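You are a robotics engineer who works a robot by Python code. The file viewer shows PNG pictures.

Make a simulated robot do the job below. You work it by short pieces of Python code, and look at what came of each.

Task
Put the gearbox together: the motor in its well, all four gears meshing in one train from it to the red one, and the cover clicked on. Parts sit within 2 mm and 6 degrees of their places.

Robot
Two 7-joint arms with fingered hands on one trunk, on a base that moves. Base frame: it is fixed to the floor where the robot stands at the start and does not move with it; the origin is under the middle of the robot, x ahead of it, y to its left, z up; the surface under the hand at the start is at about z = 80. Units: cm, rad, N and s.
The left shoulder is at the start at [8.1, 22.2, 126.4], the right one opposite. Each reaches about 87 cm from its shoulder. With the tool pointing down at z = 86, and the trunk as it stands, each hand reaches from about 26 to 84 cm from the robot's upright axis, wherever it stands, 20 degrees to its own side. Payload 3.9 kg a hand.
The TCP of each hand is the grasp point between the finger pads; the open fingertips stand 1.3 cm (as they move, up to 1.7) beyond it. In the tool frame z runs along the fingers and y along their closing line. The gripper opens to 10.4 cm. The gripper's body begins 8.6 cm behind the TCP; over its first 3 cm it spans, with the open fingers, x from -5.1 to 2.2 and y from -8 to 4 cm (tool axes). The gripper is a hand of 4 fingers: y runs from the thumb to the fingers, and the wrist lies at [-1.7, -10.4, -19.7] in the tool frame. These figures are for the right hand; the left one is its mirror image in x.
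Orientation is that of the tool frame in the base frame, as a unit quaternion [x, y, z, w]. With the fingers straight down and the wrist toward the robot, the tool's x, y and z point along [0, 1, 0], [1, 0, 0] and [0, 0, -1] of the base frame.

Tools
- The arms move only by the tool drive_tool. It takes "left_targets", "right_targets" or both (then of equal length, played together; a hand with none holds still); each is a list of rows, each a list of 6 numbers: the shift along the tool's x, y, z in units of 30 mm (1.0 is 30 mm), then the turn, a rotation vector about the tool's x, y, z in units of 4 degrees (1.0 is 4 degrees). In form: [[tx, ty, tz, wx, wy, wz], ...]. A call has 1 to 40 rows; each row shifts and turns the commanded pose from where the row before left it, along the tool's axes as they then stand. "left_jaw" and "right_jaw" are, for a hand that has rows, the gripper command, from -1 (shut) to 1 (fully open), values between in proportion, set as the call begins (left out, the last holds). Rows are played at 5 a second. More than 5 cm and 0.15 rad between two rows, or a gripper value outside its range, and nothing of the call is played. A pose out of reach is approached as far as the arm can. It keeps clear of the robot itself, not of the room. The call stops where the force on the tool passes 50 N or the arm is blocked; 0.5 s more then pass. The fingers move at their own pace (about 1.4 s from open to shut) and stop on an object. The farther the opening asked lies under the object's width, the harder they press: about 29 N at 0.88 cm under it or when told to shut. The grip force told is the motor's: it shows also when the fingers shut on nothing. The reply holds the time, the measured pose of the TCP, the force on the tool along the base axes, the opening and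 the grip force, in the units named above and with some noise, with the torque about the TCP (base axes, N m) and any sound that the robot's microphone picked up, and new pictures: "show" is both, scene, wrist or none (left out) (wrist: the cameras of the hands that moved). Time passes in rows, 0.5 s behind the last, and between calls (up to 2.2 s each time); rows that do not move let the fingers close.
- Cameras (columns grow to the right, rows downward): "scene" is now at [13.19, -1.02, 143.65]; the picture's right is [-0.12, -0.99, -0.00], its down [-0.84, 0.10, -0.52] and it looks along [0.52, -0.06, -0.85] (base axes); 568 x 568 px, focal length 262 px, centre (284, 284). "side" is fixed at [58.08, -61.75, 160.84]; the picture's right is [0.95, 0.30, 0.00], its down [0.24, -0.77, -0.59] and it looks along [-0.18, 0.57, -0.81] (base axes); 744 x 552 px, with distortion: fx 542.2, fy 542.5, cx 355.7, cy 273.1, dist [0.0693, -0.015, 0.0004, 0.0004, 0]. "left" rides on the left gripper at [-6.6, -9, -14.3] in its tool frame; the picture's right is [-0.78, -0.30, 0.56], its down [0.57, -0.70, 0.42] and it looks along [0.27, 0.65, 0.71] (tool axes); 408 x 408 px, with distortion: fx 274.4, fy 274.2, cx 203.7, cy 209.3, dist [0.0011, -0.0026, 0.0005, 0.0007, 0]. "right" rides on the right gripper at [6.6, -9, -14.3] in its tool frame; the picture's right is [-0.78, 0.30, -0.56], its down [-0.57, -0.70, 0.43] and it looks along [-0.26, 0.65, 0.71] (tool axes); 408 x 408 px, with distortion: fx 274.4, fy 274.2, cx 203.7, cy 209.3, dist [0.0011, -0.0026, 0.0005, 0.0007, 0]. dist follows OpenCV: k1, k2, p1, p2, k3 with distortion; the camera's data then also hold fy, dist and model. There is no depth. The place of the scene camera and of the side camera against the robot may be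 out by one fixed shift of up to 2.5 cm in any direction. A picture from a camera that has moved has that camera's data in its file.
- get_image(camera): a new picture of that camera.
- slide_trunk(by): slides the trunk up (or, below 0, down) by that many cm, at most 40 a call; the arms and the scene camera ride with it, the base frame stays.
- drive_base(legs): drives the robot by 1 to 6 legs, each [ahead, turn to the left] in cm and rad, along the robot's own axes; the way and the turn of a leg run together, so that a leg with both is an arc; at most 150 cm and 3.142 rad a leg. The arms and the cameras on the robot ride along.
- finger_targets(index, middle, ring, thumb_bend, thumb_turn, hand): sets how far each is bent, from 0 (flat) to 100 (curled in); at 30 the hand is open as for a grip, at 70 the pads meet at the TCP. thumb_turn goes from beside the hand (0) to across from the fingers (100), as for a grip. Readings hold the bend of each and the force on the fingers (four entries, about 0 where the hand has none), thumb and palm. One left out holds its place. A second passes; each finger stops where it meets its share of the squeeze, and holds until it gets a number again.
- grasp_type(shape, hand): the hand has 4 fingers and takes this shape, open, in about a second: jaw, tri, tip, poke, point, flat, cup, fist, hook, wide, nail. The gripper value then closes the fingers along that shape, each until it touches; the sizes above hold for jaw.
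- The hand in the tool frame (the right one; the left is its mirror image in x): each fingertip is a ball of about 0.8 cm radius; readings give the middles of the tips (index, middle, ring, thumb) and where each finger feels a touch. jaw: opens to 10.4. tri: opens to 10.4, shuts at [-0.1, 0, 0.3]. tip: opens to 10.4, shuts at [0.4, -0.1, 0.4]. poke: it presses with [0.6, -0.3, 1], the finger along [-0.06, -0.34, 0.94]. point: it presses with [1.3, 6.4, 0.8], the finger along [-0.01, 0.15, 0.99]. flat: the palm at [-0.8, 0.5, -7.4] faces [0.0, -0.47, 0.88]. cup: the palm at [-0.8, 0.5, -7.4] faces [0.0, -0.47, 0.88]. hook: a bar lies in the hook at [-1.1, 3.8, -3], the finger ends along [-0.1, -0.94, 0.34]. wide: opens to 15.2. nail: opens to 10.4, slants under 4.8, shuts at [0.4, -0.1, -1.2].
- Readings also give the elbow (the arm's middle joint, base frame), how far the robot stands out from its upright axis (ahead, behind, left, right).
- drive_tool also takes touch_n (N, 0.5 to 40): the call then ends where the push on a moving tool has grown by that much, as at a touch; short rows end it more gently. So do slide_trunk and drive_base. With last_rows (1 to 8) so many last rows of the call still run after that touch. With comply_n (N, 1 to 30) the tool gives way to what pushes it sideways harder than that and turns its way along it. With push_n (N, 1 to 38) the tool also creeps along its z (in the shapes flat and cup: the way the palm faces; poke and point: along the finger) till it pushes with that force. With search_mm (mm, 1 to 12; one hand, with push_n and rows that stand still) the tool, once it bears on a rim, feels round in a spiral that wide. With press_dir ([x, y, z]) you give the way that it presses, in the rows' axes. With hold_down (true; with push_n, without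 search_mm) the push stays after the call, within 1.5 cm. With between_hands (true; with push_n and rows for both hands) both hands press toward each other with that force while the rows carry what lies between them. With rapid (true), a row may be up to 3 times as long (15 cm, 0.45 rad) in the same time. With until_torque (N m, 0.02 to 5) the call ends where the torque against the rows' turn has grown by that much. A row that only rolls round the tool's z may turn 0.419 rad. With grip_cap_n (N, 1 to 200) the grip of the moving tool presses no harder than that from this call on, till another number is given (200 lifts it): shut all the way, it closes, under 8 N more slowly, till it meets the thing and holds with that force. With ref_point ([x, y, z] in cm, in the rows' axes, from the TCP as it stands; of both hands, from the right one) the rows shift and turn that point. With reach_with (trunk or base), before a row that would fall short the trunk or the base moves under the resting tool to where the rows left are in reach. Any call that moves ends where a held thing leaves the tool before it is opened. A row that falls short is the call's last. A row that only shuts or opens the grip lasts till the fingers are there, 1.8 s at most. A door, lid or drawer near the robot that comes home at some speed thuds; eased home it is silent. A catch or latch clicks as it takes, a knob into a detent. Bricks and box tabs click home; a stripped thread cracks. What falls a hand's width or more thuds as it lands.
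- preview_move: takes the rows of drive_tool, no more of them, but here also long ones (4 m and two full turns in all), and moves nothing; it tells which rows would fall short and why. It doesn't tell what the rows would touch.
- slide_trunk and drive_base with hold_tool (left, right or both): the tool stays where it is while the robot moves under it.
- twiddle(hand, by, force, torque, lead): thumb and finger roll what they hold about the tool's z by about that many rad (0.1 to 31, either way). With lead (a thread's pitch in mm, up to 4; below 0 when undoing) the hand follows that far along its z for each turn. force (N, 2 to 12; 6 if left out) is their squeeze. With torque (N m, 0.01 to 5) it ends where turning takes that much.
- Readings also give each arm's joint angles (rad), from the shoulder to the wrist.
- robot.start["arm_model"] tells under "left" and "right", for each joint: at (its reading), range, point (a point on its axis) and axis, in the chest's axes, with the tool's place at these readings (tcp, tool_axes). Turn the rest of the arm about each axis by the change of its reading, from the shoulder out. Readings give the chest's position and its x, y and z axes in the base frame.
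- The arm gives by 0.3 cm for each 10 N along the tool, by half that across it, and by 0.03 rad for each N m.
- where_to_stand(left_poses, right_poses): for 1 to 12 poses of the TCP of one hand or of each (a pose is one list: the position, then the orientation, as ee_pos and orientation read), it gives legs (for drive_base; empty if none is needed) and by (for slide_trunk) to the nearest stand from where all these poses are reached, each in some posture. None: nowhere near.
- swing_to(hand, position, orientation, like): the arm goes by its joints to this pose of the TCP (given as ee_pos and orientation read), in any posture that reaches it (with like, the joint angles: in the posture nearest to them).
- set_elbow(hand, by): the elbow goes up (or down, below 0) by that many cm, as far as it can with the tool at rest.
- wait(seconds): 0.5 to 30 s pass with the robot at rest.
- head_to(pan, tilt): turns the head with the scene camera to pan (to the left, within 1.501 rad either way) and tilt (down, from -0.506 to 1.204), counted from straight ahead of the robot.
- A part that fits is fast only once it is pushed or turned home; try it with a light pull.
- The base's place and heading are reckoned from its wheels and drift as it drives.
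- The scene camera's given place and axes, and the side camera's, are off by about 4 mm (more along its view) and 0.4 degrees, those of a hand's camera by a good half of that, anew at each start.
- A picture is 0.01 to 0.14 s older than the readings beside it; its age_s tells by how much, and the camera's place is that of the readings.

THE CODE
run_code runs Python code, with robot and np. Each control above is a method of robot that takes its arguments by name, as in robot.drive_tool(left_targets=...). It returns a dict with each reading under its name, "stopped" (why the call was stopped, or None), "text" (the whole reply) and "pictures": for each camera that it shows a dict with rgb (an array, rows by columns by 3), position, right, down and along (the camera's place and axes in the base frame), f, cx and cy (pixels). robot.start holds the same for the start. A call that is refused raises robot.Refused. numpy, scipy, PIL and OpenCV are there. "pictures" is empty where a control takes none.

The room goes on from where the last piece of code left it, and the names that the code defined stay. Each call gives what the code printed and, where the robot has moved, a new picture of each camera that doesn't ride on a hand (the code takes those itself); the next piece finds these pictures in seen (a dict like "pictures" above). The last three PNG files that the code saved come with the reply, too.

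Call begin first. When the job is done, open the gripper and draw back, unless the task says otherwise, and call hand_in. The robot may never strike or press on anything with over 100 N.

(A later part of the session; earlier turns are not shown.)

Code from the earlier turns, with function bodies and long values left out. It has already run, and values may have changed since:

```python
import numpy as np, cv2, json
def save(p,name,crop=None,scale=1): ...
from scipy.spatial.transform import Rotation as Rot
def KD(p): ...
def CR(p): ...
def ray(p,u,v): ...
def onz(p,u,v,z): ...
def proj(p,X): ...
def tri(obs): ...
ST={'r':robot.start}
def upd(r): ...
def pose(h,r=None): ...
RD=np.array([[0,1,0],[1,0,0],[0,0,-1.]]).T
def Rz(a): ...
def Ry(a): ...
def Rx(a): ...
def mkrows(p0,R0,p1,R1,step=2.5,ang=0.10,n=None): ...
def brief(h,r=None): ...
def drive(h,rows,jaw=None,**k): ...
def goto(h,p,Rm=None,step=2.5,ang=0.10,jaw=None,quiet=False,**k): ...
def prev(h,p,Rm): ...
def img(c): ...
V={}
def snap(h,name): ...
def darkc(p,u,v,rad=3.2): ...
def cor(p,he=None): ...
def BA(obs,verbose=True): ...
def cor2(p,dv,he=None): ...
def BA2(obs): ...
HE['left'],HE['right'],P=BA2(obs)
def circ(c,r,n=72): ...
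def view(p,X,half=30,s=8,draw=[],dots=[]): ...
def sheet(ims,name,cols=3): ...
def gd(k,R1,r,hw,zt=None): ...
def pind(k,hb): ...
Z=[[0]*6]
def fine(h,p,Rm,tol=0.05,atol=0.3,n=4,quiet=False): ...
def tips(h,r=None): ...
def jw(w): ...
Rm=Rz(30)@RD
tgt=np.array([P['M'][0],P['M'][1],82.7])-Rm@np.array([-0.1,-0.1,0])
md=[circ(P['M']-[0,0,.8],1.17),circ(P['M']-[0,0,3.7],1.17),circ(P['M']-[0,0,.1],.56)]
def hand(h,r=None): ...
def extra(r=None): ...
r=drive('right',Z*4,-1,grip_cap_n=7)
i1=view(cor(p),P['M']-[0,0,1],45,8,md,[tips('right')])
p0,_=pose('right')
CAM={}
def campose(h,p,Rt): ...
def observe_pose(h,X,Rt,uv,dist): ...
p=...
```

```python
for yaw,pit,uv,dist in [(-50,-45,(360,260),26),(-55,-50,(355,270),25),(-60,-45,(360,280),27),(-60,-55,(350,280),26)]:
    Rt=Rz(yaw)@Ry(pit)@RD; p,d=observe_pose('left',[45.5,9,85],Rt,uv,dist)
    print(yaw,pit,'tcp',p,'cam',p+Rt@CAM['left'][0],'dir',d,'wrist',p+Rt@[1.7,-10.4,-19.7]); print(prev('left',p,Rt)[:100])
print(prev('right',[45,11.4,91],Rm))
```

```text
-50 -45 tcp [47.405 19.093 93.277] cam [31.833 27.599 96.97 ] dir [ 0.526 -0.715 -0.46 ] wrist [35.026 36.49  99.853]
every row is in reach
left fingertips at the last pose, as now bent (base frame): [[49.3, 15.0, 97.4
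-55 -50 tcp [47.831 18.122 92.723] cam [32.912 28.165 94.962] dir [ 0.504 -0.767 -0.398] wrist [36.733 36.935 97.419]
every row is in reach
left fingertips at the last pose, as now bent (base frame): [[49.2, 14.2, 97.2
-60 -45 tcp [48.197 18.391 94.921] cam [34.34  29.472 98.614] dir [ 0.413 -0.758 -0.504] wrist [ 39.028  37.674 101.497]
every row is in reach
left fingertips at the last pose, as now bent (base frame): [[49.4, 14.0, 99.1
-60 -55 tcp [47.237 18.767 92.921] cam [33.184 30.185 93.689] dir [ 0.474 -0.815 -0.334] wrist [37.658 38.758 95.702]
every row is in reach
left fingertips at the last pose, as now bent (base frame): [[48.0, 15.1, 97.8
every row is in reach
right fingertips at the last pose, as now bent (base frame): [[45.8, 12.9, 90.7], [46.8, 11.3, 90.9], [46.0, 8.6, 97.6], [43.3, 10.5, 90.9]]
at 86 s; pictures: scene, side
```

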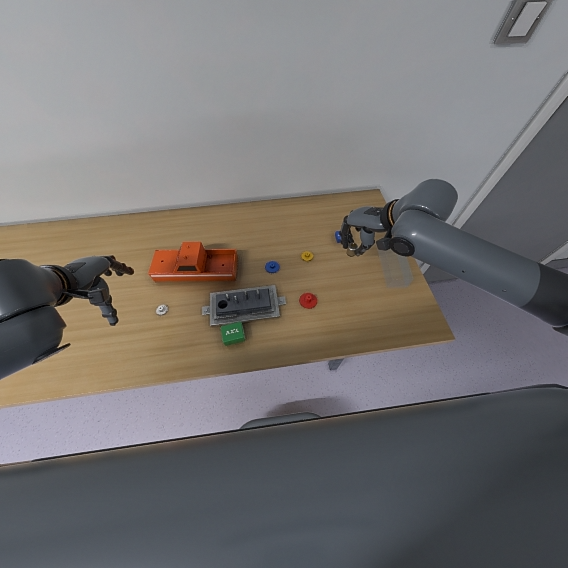

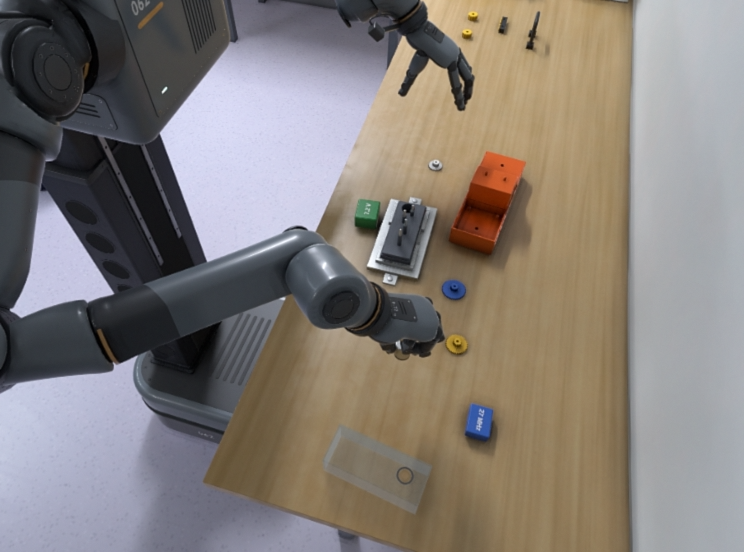

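```python
upd(robot.grasp_type(shape='tri',hand='left'))
RO=Rz(-64)@Ry(-48)@RD; PO=np.array([48.5,22.0,93.0])
goto('left',PO,RO,jaw=jw(2.0)); print(ST['r']['left_joint angles'],ST['r']['left_elbow'])
goto('right',[45,-2,93],Rm); goto('right',[45.03,11.44,91.0],Rm); fine('right',[45.03,11.44,89.0],Rm); hand('right'); extra()
print(ST['r']['right_joint angles'])
pr=snap('right','t1'); pl=snap('left','t2'); save(pr,'a.png',scale=2.5); save(pl,'b.png',scale=2.5)
```

```text
left p [48.65 21.98 93.3 ] rpy [ -0.3 -48.  -63.8] F [0.4, 0.3, -0.2] w 1.92 g 0.1 stop None t 89.7
[0.126, 1.293, -0.857, 1.686, 0.134, 0.834, 0.733] [11.39, 48.97, 116.42]
right p [44.77 -2.   93.26] rpy [ 0.1 -0.1 30.2] F [0.4, -0.3, -0.8] w 1.55 g 6.7 stop None t 92.0
right p [45.23 11.41 90.86] rpy [-0.1  0.2 30.3] F [0.9, -0.7, -0.2] w 1.55 g 6.8 stop None t 93.7
right p [45.03 11.35 89.2 ] rpy [-0.3 -0.2 30. ] F [-0.1, 0.5, -0.6] w 1.69 g 6.9 stop None t 97.0
  tips [[0.85, 1.47, 0.39], [-1.08, 1.42, 0.27], [-3.0, -0.46, -6.43], [0.0, -1.88, 0.26]] ff [4.8, 2.5, 0.1, 0.0, 6.4, 0.0] w 1.69 g 6.9 meanF [0.17, -0.14, -0.62] T [-0.01, 0.0, -0.03]
  > right_touch: [[0.48, 0.95, 0.44], [-0.64, 0.92, 0.34], -, [0.0, -1.27, 0.31]]
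[0.52, 0.297, -1.147, 1.88, 0.106, -1.33, 0.867]
at 98 s; pictures: scene, side, a.png, b.png
```

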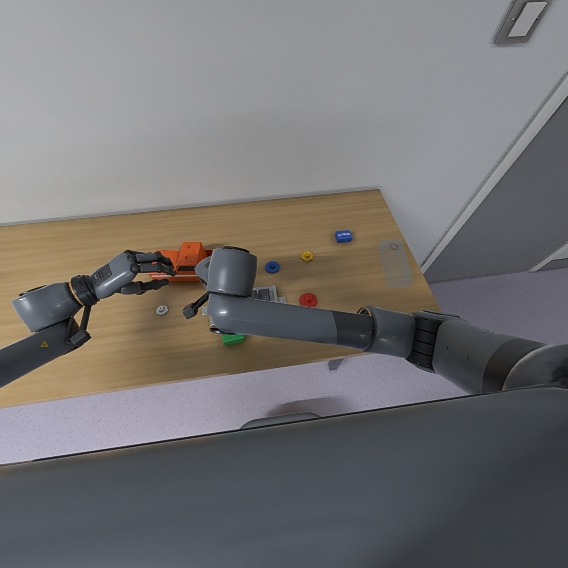

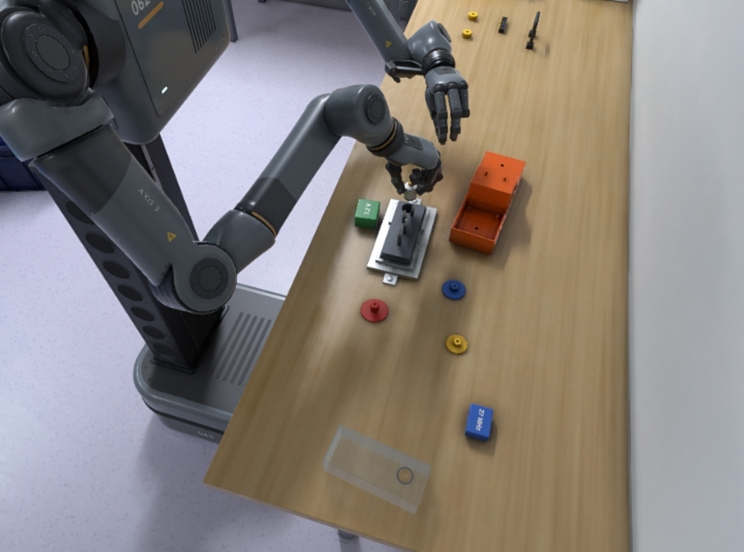

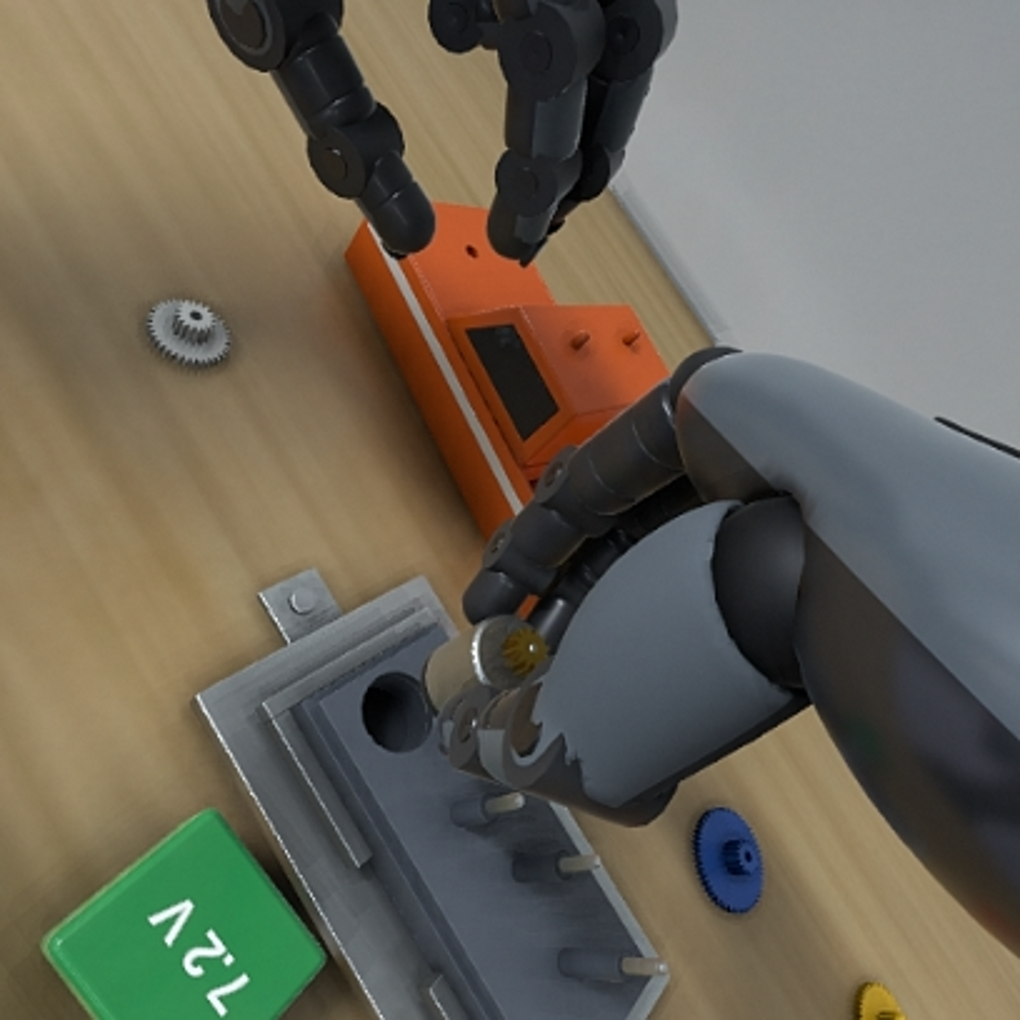

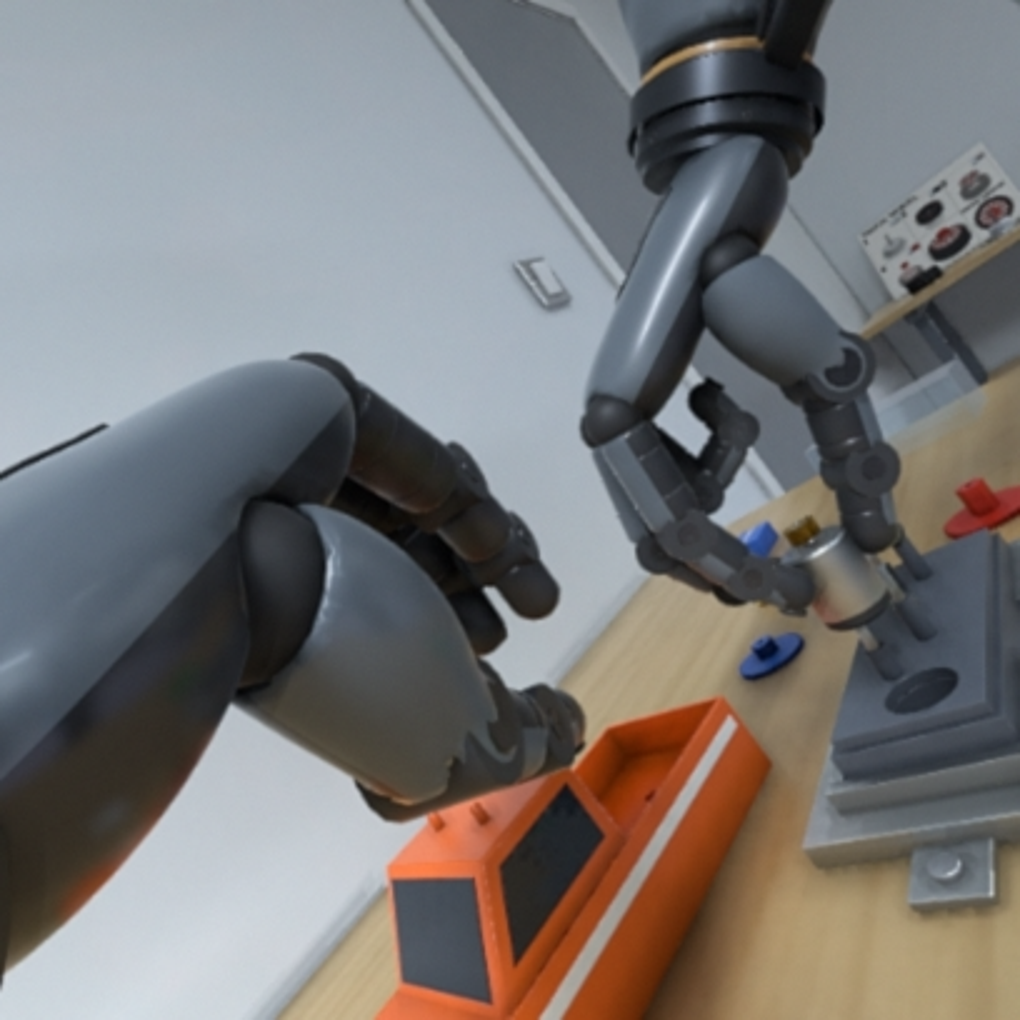

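```python
def tcirc(h,c,r,p=None):
    tp,tR=pose(h) if p is None else (p['tp'],p['tR']); return tp+circ(c,r)@tR.T
def motor_d(h,c=(-0.01,-0.05)): return [tcirc(h,[c[0],c[1],-0.2],1.17),tcirc(h,[c[0],c[1],2.7],1.17),tcirc(h,[c[0],c[1],-0.9],.56)]
def base_d(): 
    return [circ(P['well'],1.25)]+[circ([*P[k][:2],83.12],.37) for k in('p1','p2','p3','p4')]
def base_dots(): return [np.array([P[k] for k in('p1','p2','p3','p4')])]
X=[45,11,86]
sheet([view(cor(pr),X,50,7,motor_d('right')+base_d(),base_dots()),view(cor(pl),X,50,7,motor_d('right')+base_d(),base_dots())],'a.png')
brief('right')
```

```text
right p [45.03 11.35 89.2 ] rpy [-0.3 -0.2 30. ] F [-0.5, 0.3, 0.2] w 1.69 g 7.3 stop None t 98.4
at 98 s; pictures: a.png
```

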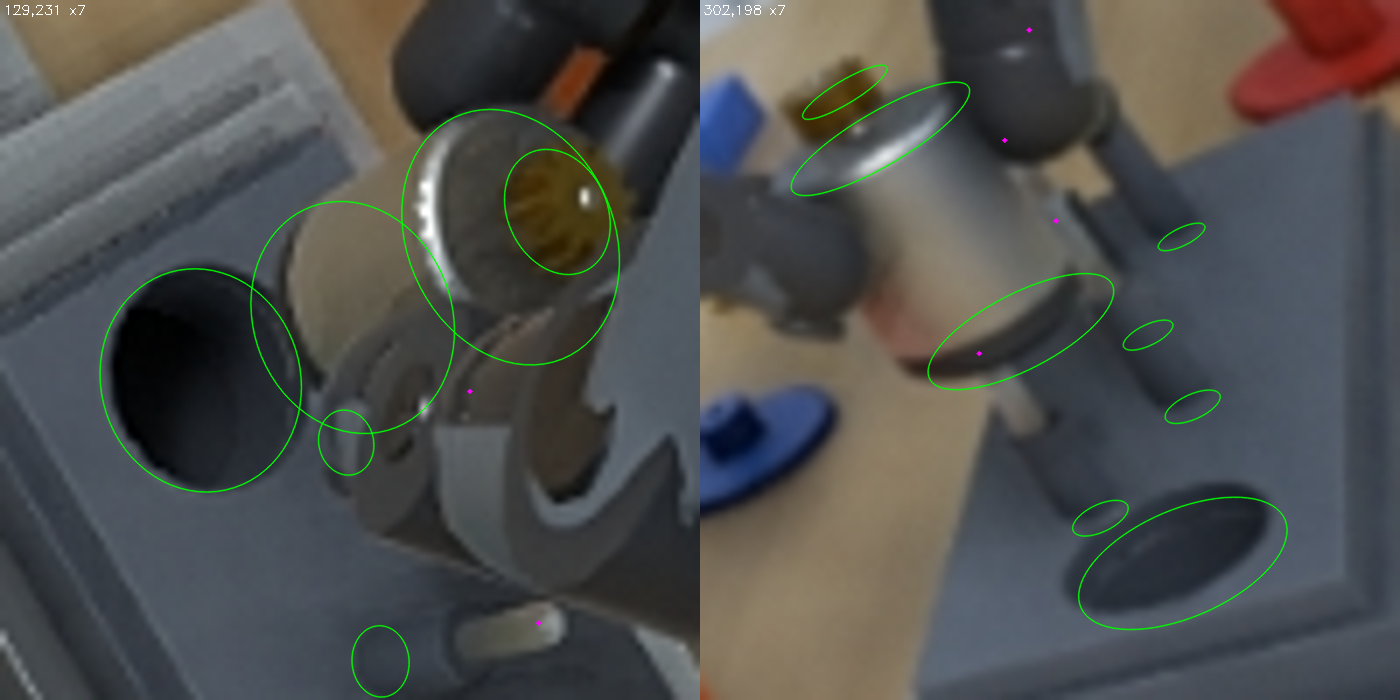

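```python
p0,R0=pose('right')
for i in range(1):
    r=drive('right',mkrows(p0,R0,[44.93,11.38,86.5],Rm,0.5)+Z*2); brief('right')
for i in range(3):
    upd(robot.wait(seconds=0.5)); brief('right')
pr=snap('right','t1'); pl=snap('left','t2'); hand('right'); extra()
X=[45,11,84.5]
sheet([view(cor(pr),X,40,9,motor_d('right')+base_d(),base_dots()),view(cor(pl),X,40,9,motor_d('right')+base_d(),base_dots()),view(cor(pr),X,40,9),view(cor(pl),X,40,9)],'a.png',2)
```

```text
right p [44.86 11.42 86.37] rpy [ 0.4  0.1 30. ] F [-0.4, -0.3, -0.1] w 1.69 g 7.5 stop None t 100.1
right p [44.86 11.41 86.38] rpy [ 0.4  0.1 30. ] F [-0.1, 0.1, -0.2] w 1.69 g 7.1 stop None t 100.6
right p [44.86 11.41 86.38] rpy [ 0.4  0.1 30. ] F [0.4, 0.2, -0.4] w 1.69 g 6.9 stop None t 101.1
right p [44.86 11.41 86.38] rpy [ 0.4  0.1 30. ] F [0.2, -1.2, -0.6] w 1.69 g 7.4 stop None t 101.6
  tips [[0.85, 1.47, 0.39], [-1.08, 1.42, 0.27], [-3.0, -0.46, -6.43], [-0.06, -1.83, 0.34]] ff [4.3, 2.8, 0.0, 0.0, 6.3, 0.0] w 1.56 g 7.1 meanF [0.14, -0.15, -0.64] T [-0.03, 0.03, -0.01]
  > right_touch: [[0.46, 0.94, 0.41], [-0.78, 0.99, 0.25], -, [-0.07, -1.2, 0.37]]
at 103 s; pictures: scene, side, a.png
```

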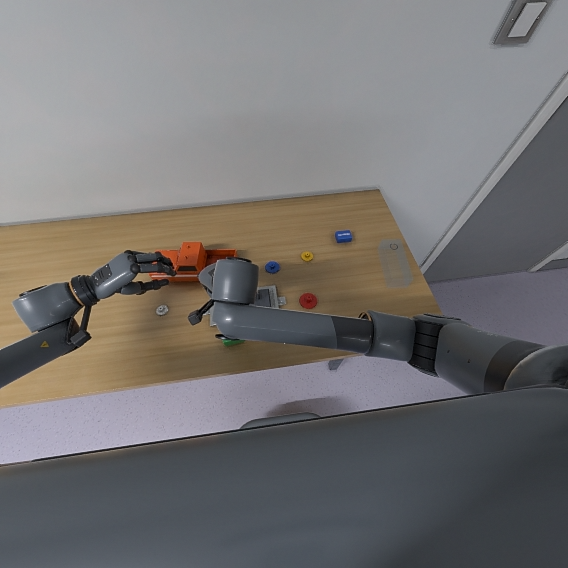

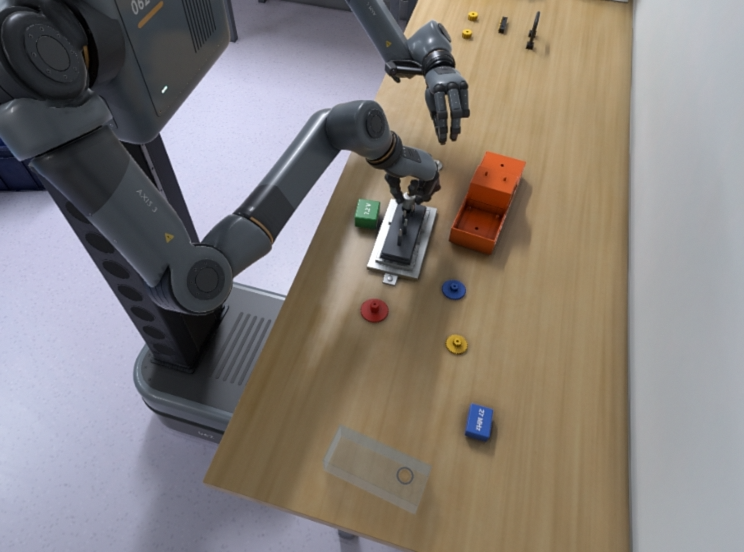

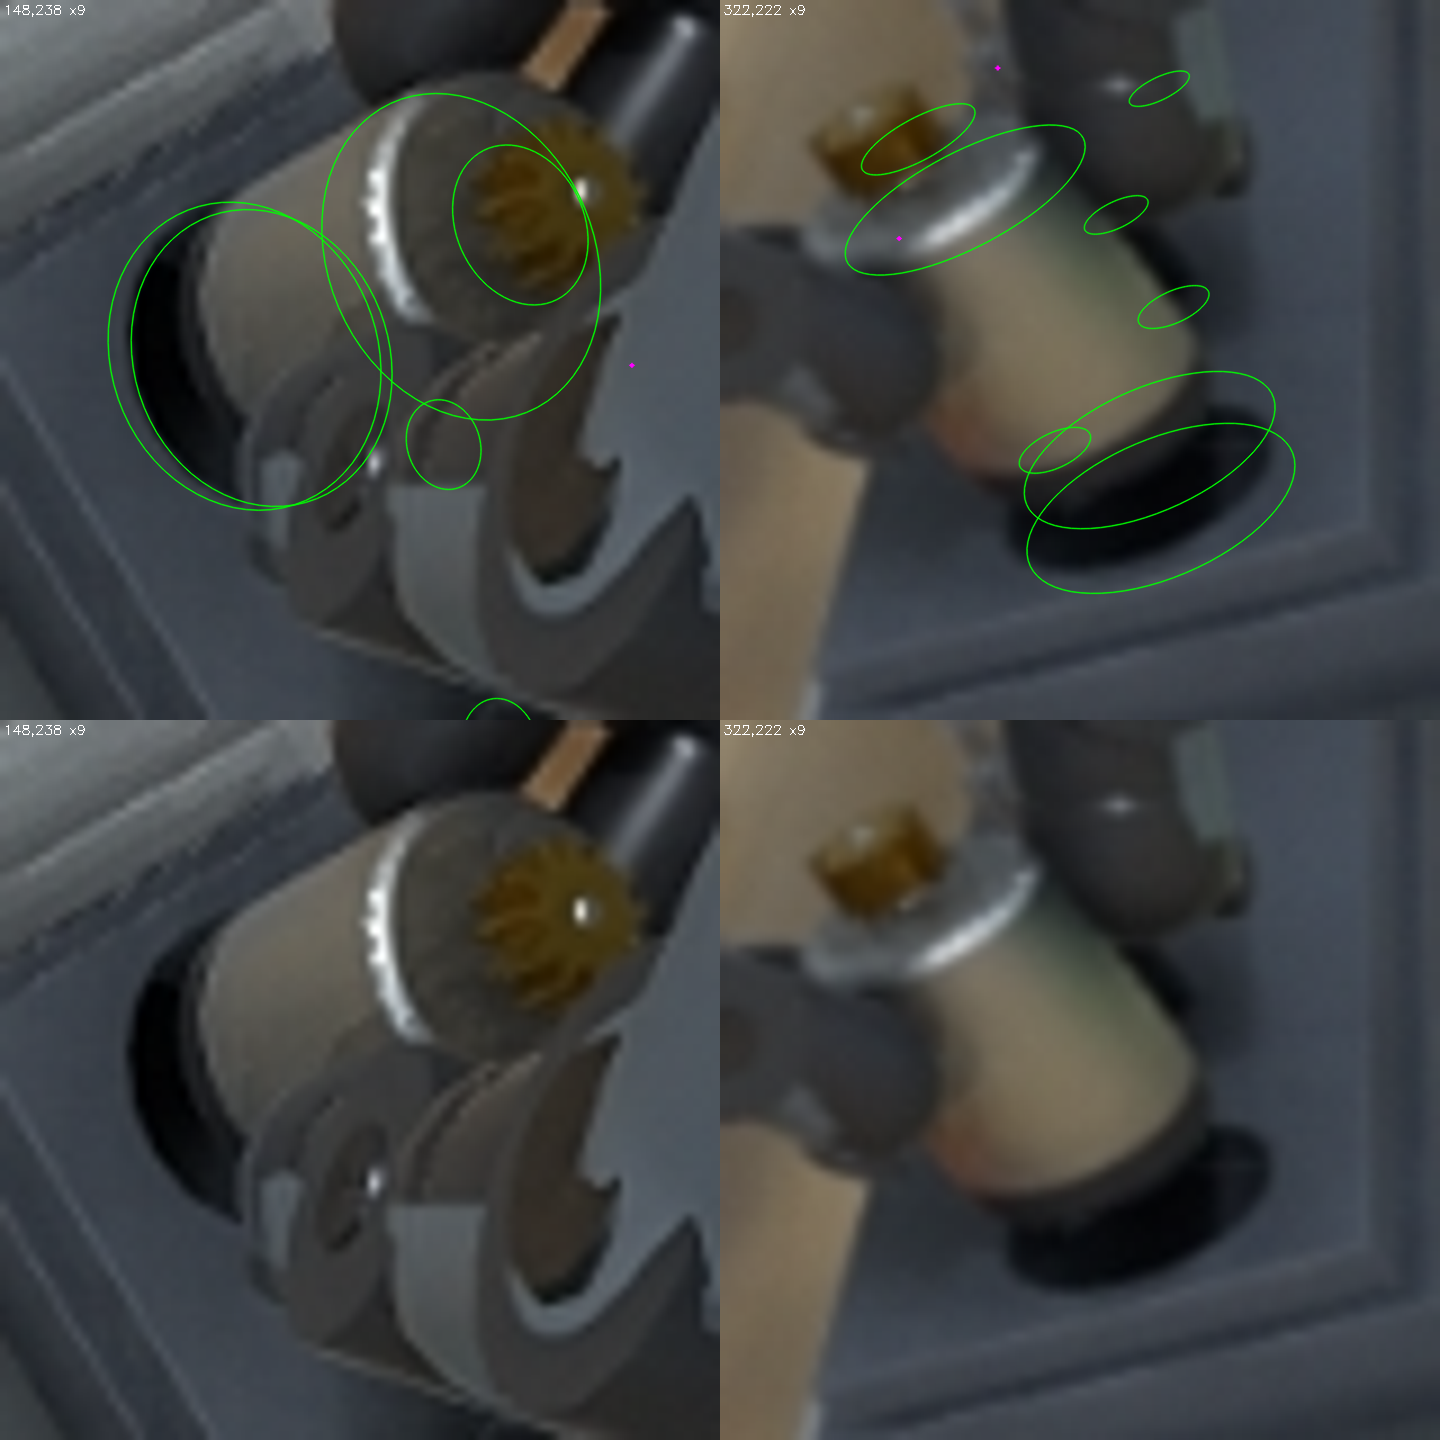

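```python
def down(h,d,step=0.3,tn=3,**k):
    n=max(1,int(np.ceil(abs(d)/step))); _,R0=pose(h); t=R0.T@np.array([0,0,-d/n])/3
    if tn: k['touch_n']=tn
    r=drive(h,[[*map(float,t),0,0,0]]*n,**k); brief(h); return r
r=down('right',1.3); hand('right'); extra()
pr=snap('right','t1'); pl=snap('left','t2'); hand('right'); brief('right')
sheet([view(cor(pr),X,40,9),view(cor(pl),X,40,9)],'a.png',2)
```

```text
right p [44.91 11.5  85.15] rpy [ 0.4  0.1 30. ] F [0.2, -0.3, -0.1] w 1.56 g 7.2 stop None t 104.4
  tips [[0.85, 1.47, 0.39], [-1.08, 1.42, 0.27], [-3.0, -0.46, -6.43], [-0.02, -1.87, 0.32]] ff [4.4, 2.5, 0.0, 0.1, 6.0, 0.0] w 1.56 g 7.2 meanF None T [-0.03, -0.02, 0.01]
  > right_touch: [[0.47, 1.07, 0.42], [-0.77, 1.03, 0.25], -, [-0.08, -1.16, 0.27]]
  tips [[0.85, 1.47, 0.39], [-1.08, 1.42, 0.27], [-3.0, -0.46, -6.43], [-0.02, -1.87, 0.32]] ff [4.4, 2.5, 0.1, 0.0, 6.0, 0.0] w 1.56 g 6.9 meanF [0.06, 0.16, -0.37] T [-0.03, 0.0, -0.02]
right p [44.91 11.49 85.16] rpy [ 0.4  0.1 30. ] F [-0.4, 0.3, -0.4] w 1.56 g 6.9 stop None t 105.8
at 106 s; pictures: scene, side, a.png
```

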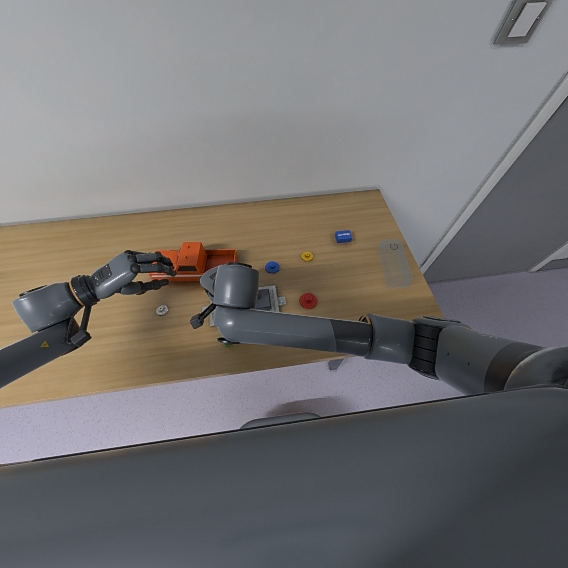

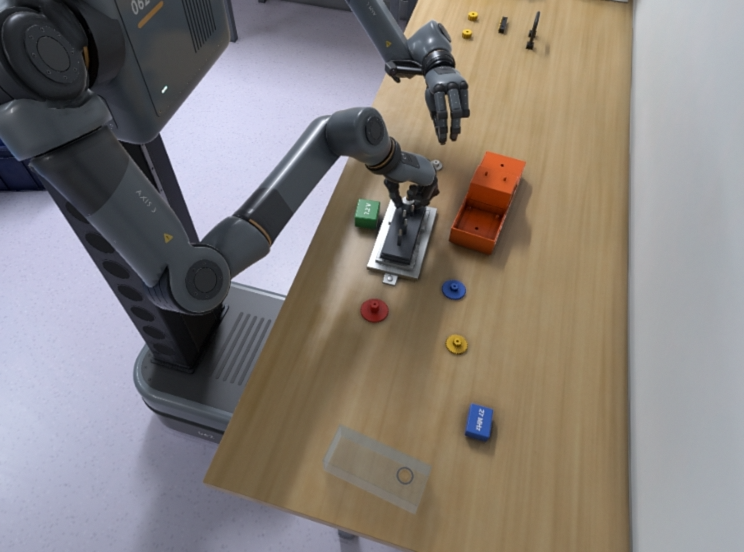

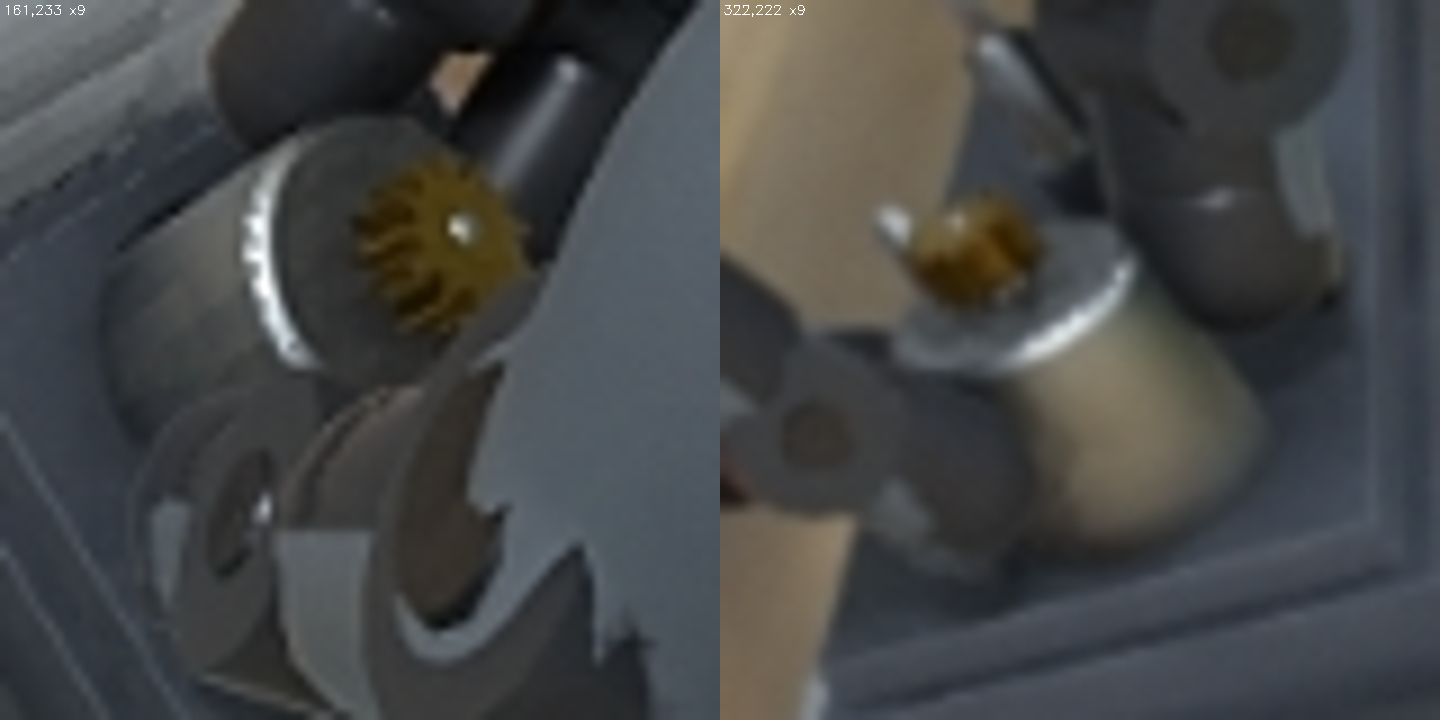

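```python
r=down('right',1.6,step=0.2,tn=3); hand('right'); extra()
pr=snap('right','t1'); pl=snap('left','t2'); hand('right'); brief('right'); print(tips('right'))
sheet([view(cor(pr),X,40,9),view(cor(pl),X,40,9)],'a.png',2)
```

```text
right p [44.98 11.53 84.61] rpy [ 0.4 -0.  30. ] F [0.5, 0.4, 0.0] w 1.55 g 7.2 stop stopped in row 6 (right hand): the force on the tool changed by as much as was asked; the commanded pose now lies on the row's line, as far along as the tool got t 107.5
  tips [[0.85, 1.47, 0.39], [-1.08, 1.42, 0.27], [-3.0, -0.46, -6.43], [-0.02, -1.87, 0.32]] ff [5.6, 2.6, 0.0, 0.0, 6.4, 0.1] w 1.55 g 7.2 meanF None T [-0.01, -0.03, 0.05]
  > right_touch: [[0.48, 1.07, 0.54], [-0.7, 0.86, 0.22], -, [0.02, -1.27, 0.19]]
  > stopped in row 6 (right hand): the force on the tool changed by as much as was asked; the commanded pose now lies on the row's line, as far along as the tool got
  tips [[0.85, 1.47, 0.39], [-1.08, 1.42, 0.27], [-3.0, -0.46, -6.43], [-0.02, -1.87, 0.32]] ff [5.6, 2.2, 0.0, 0.0, 6.4, 0.1] w 1.57 g 7.1 meanF [0.01, 0.08, 0.54] T [0.06, 0.0, -0.01]
right p [44.98 11.53 84.61] rpy [ 0.4 -0.  30. ] F [-0.4, 0.2, -0.1] w 1.57 g 7.1 stop None t 108.8
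[[45.827 13.004 84.227]
 [46.749 11.306 84.333]
 [46.102  8.66  91.018]
 [43.369 10.58  84.289]]
at 109 s; pictures: scene, side, a.png
```

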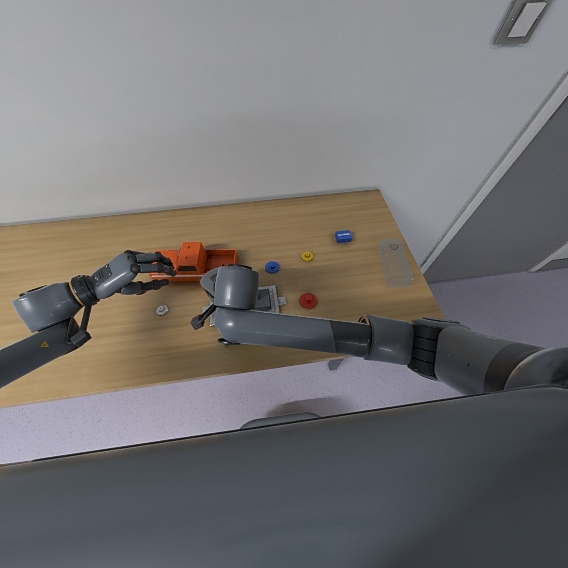

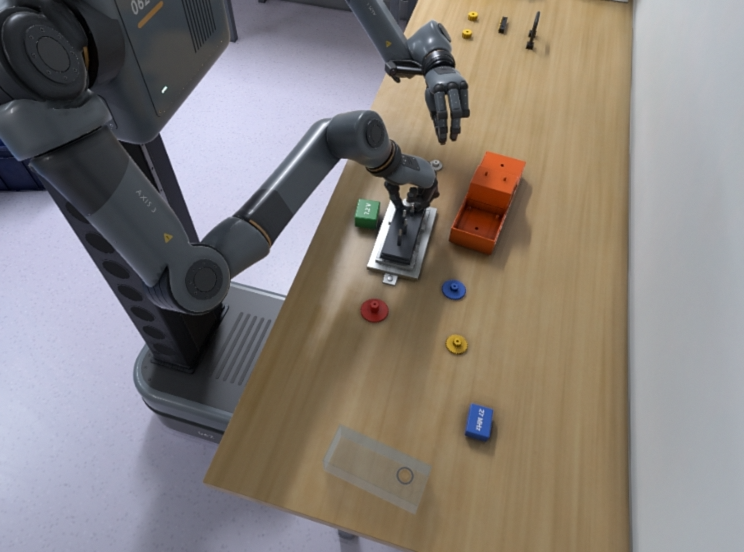

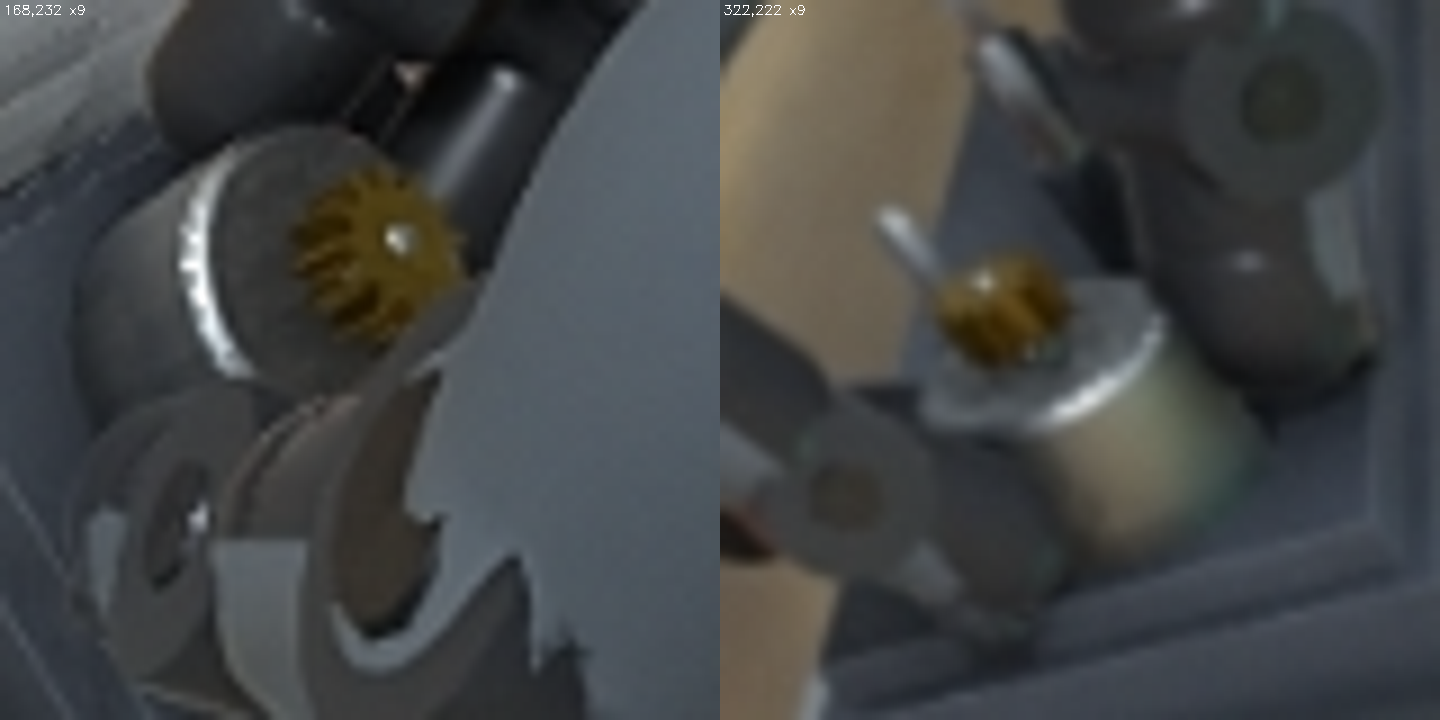

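```python
r=down('right',-0.1,tn=None)
r=drive('right',Z*4,jw(3.4)); hand('right'); extra()
pl1=snap('left','t2')
r=down('right',-4,step=1,tn=None); extra()
pr=snap('right','m1'); pl=snap('left','m2'); hand('right')
sheet([view(cor(pl1),X,40,9),view(cor(pl),X,40,9),view(cor(pr),X,40,9)],'a.png',2)
```

```text
right p [44.98 11.51 84.64] rpy [ 0.4  0.1 30. ] F [-0.6, -0.2, -1.0] w 1.54 g 6.8 stop None t 109.2
  tips [[0.87, 2.57, 0.27], [-1.06, 2.46, 0.31], [-3.03, -0.64, -5.42], [0.15, -2.52, 0.31]] ff [0.0, 0.0, 0.1, 0.0, 0.0, 0.0] w 3.39 g 0.0 meanF [-0.23, -0.1, -0.31] T [0.0, 0.02, 0.01]
right p [44.94 11.5  88.72] rpy [ 0.4 -0.  30. ] F [-0.6, 0.1, -1.0] w 3.39 g 0.1 stop None t 113.2
  tips [[0.87, 2.57, 0.27], [-1.06, 2.46, 0.31], [-3.03, -0.64, -5.42], [0.15, -2.52, 0.31]] ff [0.0, 0.0, 0.1, 0.1, 0.1, 0.0] w 3.39 g 0.0 meanF [-0.27, -0.07, 0.06] T [0.01, -0.03, -0.03]
at 115 s; pictures: scene, side, a.png
```

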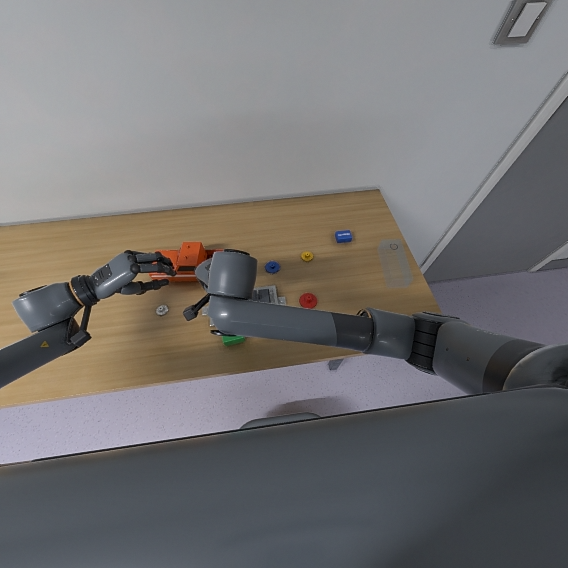

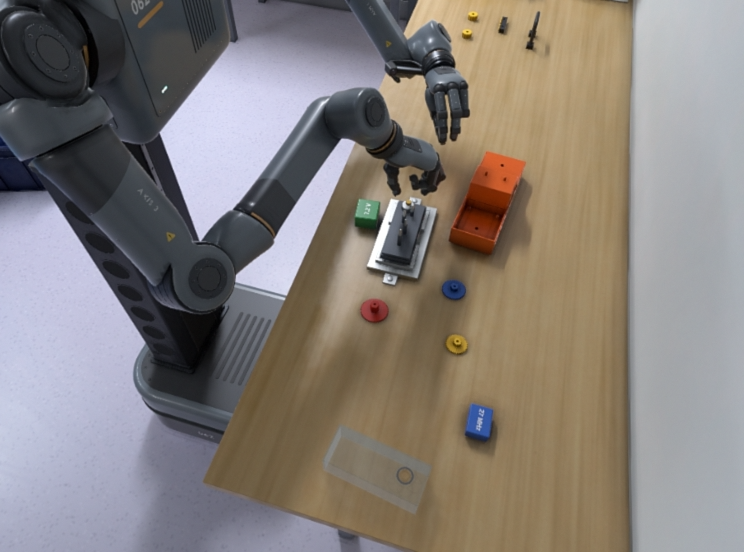

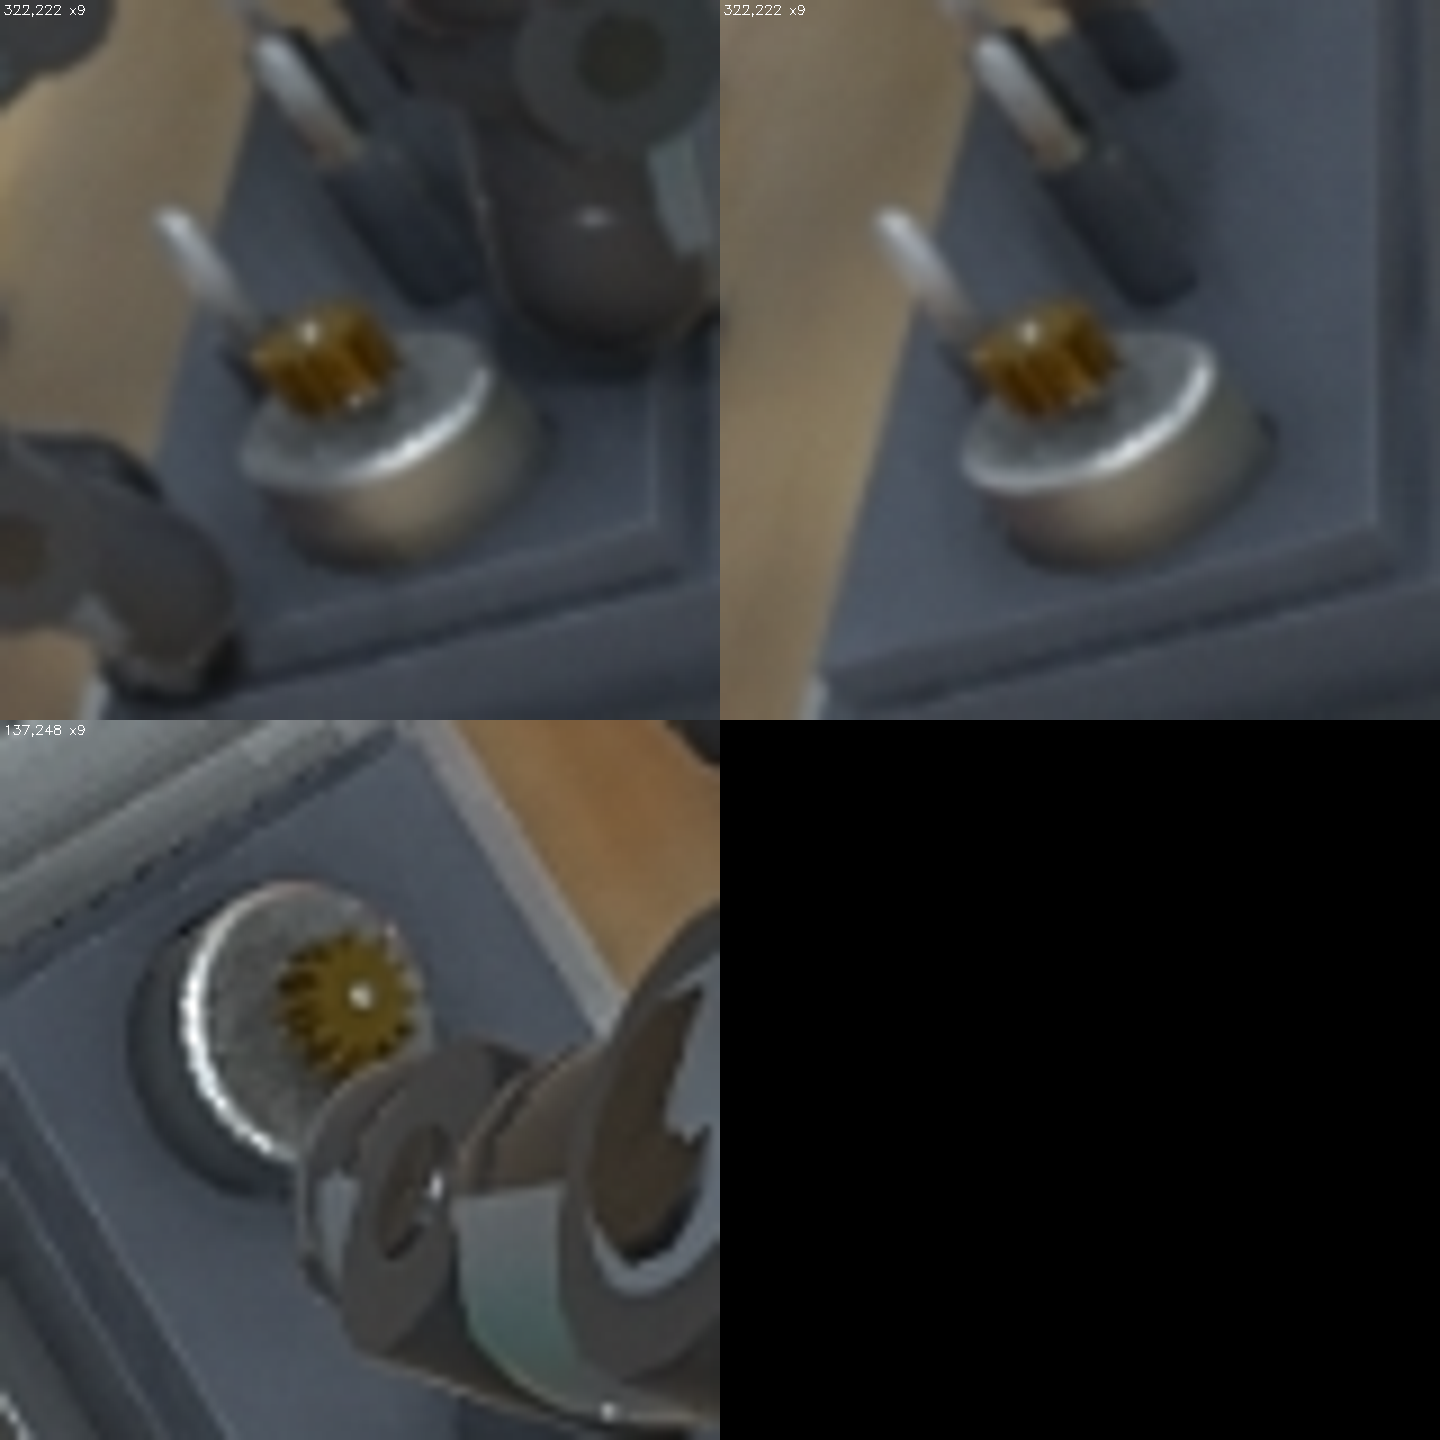

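```python
Ms,res=tri([(cor(V['m1']),137+361/9,248+(995-720)/9),(cor(V['m2']),322+(1031-720)/9,222+332/9)]); print(Ms,res)
down('right',-3,step=1,tn=None)
r=upd(robot.grasp_type(shape='poke',hand='right')); hand('right')
ti=np.array(r['right_fingertips'][0])
t=np.array([45.03,11.47,87.2])-Rm@ti
goto('right',t,Rm,step=1); fine('right',t,Rm,tol=0.08,n=2); print(tips('right'))
r=down('right',1.8,step=0.2,tn=3); hand('right'); extra(); print(tips('right')[0])
pl=snap('left','t2'); hand('right'); print(tips('right')[0])
sheet([view(cor(pl),X,50,8)],'a.png',2)
```

```text
[44.942 11.6   85.229] [array([ 0.066, -0.052]), array([0.081, 0.007])]
right p [44.92 11.46 91.73] rpy [ 0.4  0.1 30. ] F [0.9, -0.8, 0.2] w 3.39 g 0.0 stop None t 115.5
  tips [[0.73, -0.03, 0.32], [-1.13, -0.27, -4.39], [-2.99, -0.76, -4.75], [1.72, 0.04, -3.39]] ff [0.0, 0.0, 0.0, 0.1, 0.1, 0.0] w 0.0 g 0.1 meanF None T [-0.03, -0.01, -0.01]
right p [45.3  10.98 87.5 ] rpy [-0.1  0.4 30.1] F [0.7, 0.3, -0.3] w 0.0 g 0.1 stop None t 118.6
right p [45.4  10.86 87.46] rpy [-0.4 -0.1 29.5] F [-0.1, -0.4, 0.1] w 0.0 g 0.0 stop None t 119.9
[[45.081 11.527 87.065]
 [45.689  9.769 91.996]
 [46.205  7.919 92.927]
 [44.868 11.242 91.456]]
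right p [45.56 10.74 86.04] rpy [-0.3 -0.  29.6] F [-0.3, -0.8, 1.8] w 0.0 g 0.1 stop stopped in row 9 (right hand): the force on the tool changed by as much as was asked; the commanded pose now lies on the row's line, as far along as the tool got t 122.5
  tips [[0.74, 0.05, 0.39], [-1.12, -0.28, -4.53], [-2.99, -0.74, -5.45], [0.57, -0.27, -4.0]] ff [1.5, 0.0, 0.1, 0.0, 0.1, 0.0] w 0.0 g 0.1 meanF None T [0.0, 0.02, 0.02]
  > right_touch: [[0.7, -0.03, 1.07], -, -, -]
  > stopped in row 9 (right hand): the force on the tool changed by as much as was asked; the commanded pose now lies on the row's line, as far along as the tool got
[45.239 11.407 85.647]
  tips [[0.74, 0.05, 0.39], [-1.12, -0.28, -4.53], [-2.99, -0.74, -5.45], [0.57, -0.27, -4.0]] ff [1.4, 0.0, 0.0, 0.1, 0.1, 0.0] w 0.0 g 0.2 meanF [-0.3, -0.47, 1.53] T [-0.01, 0.0, 0.02]
[45.239 11.397 85.647]
at 123 s; pictures: scene, side, a.png
```

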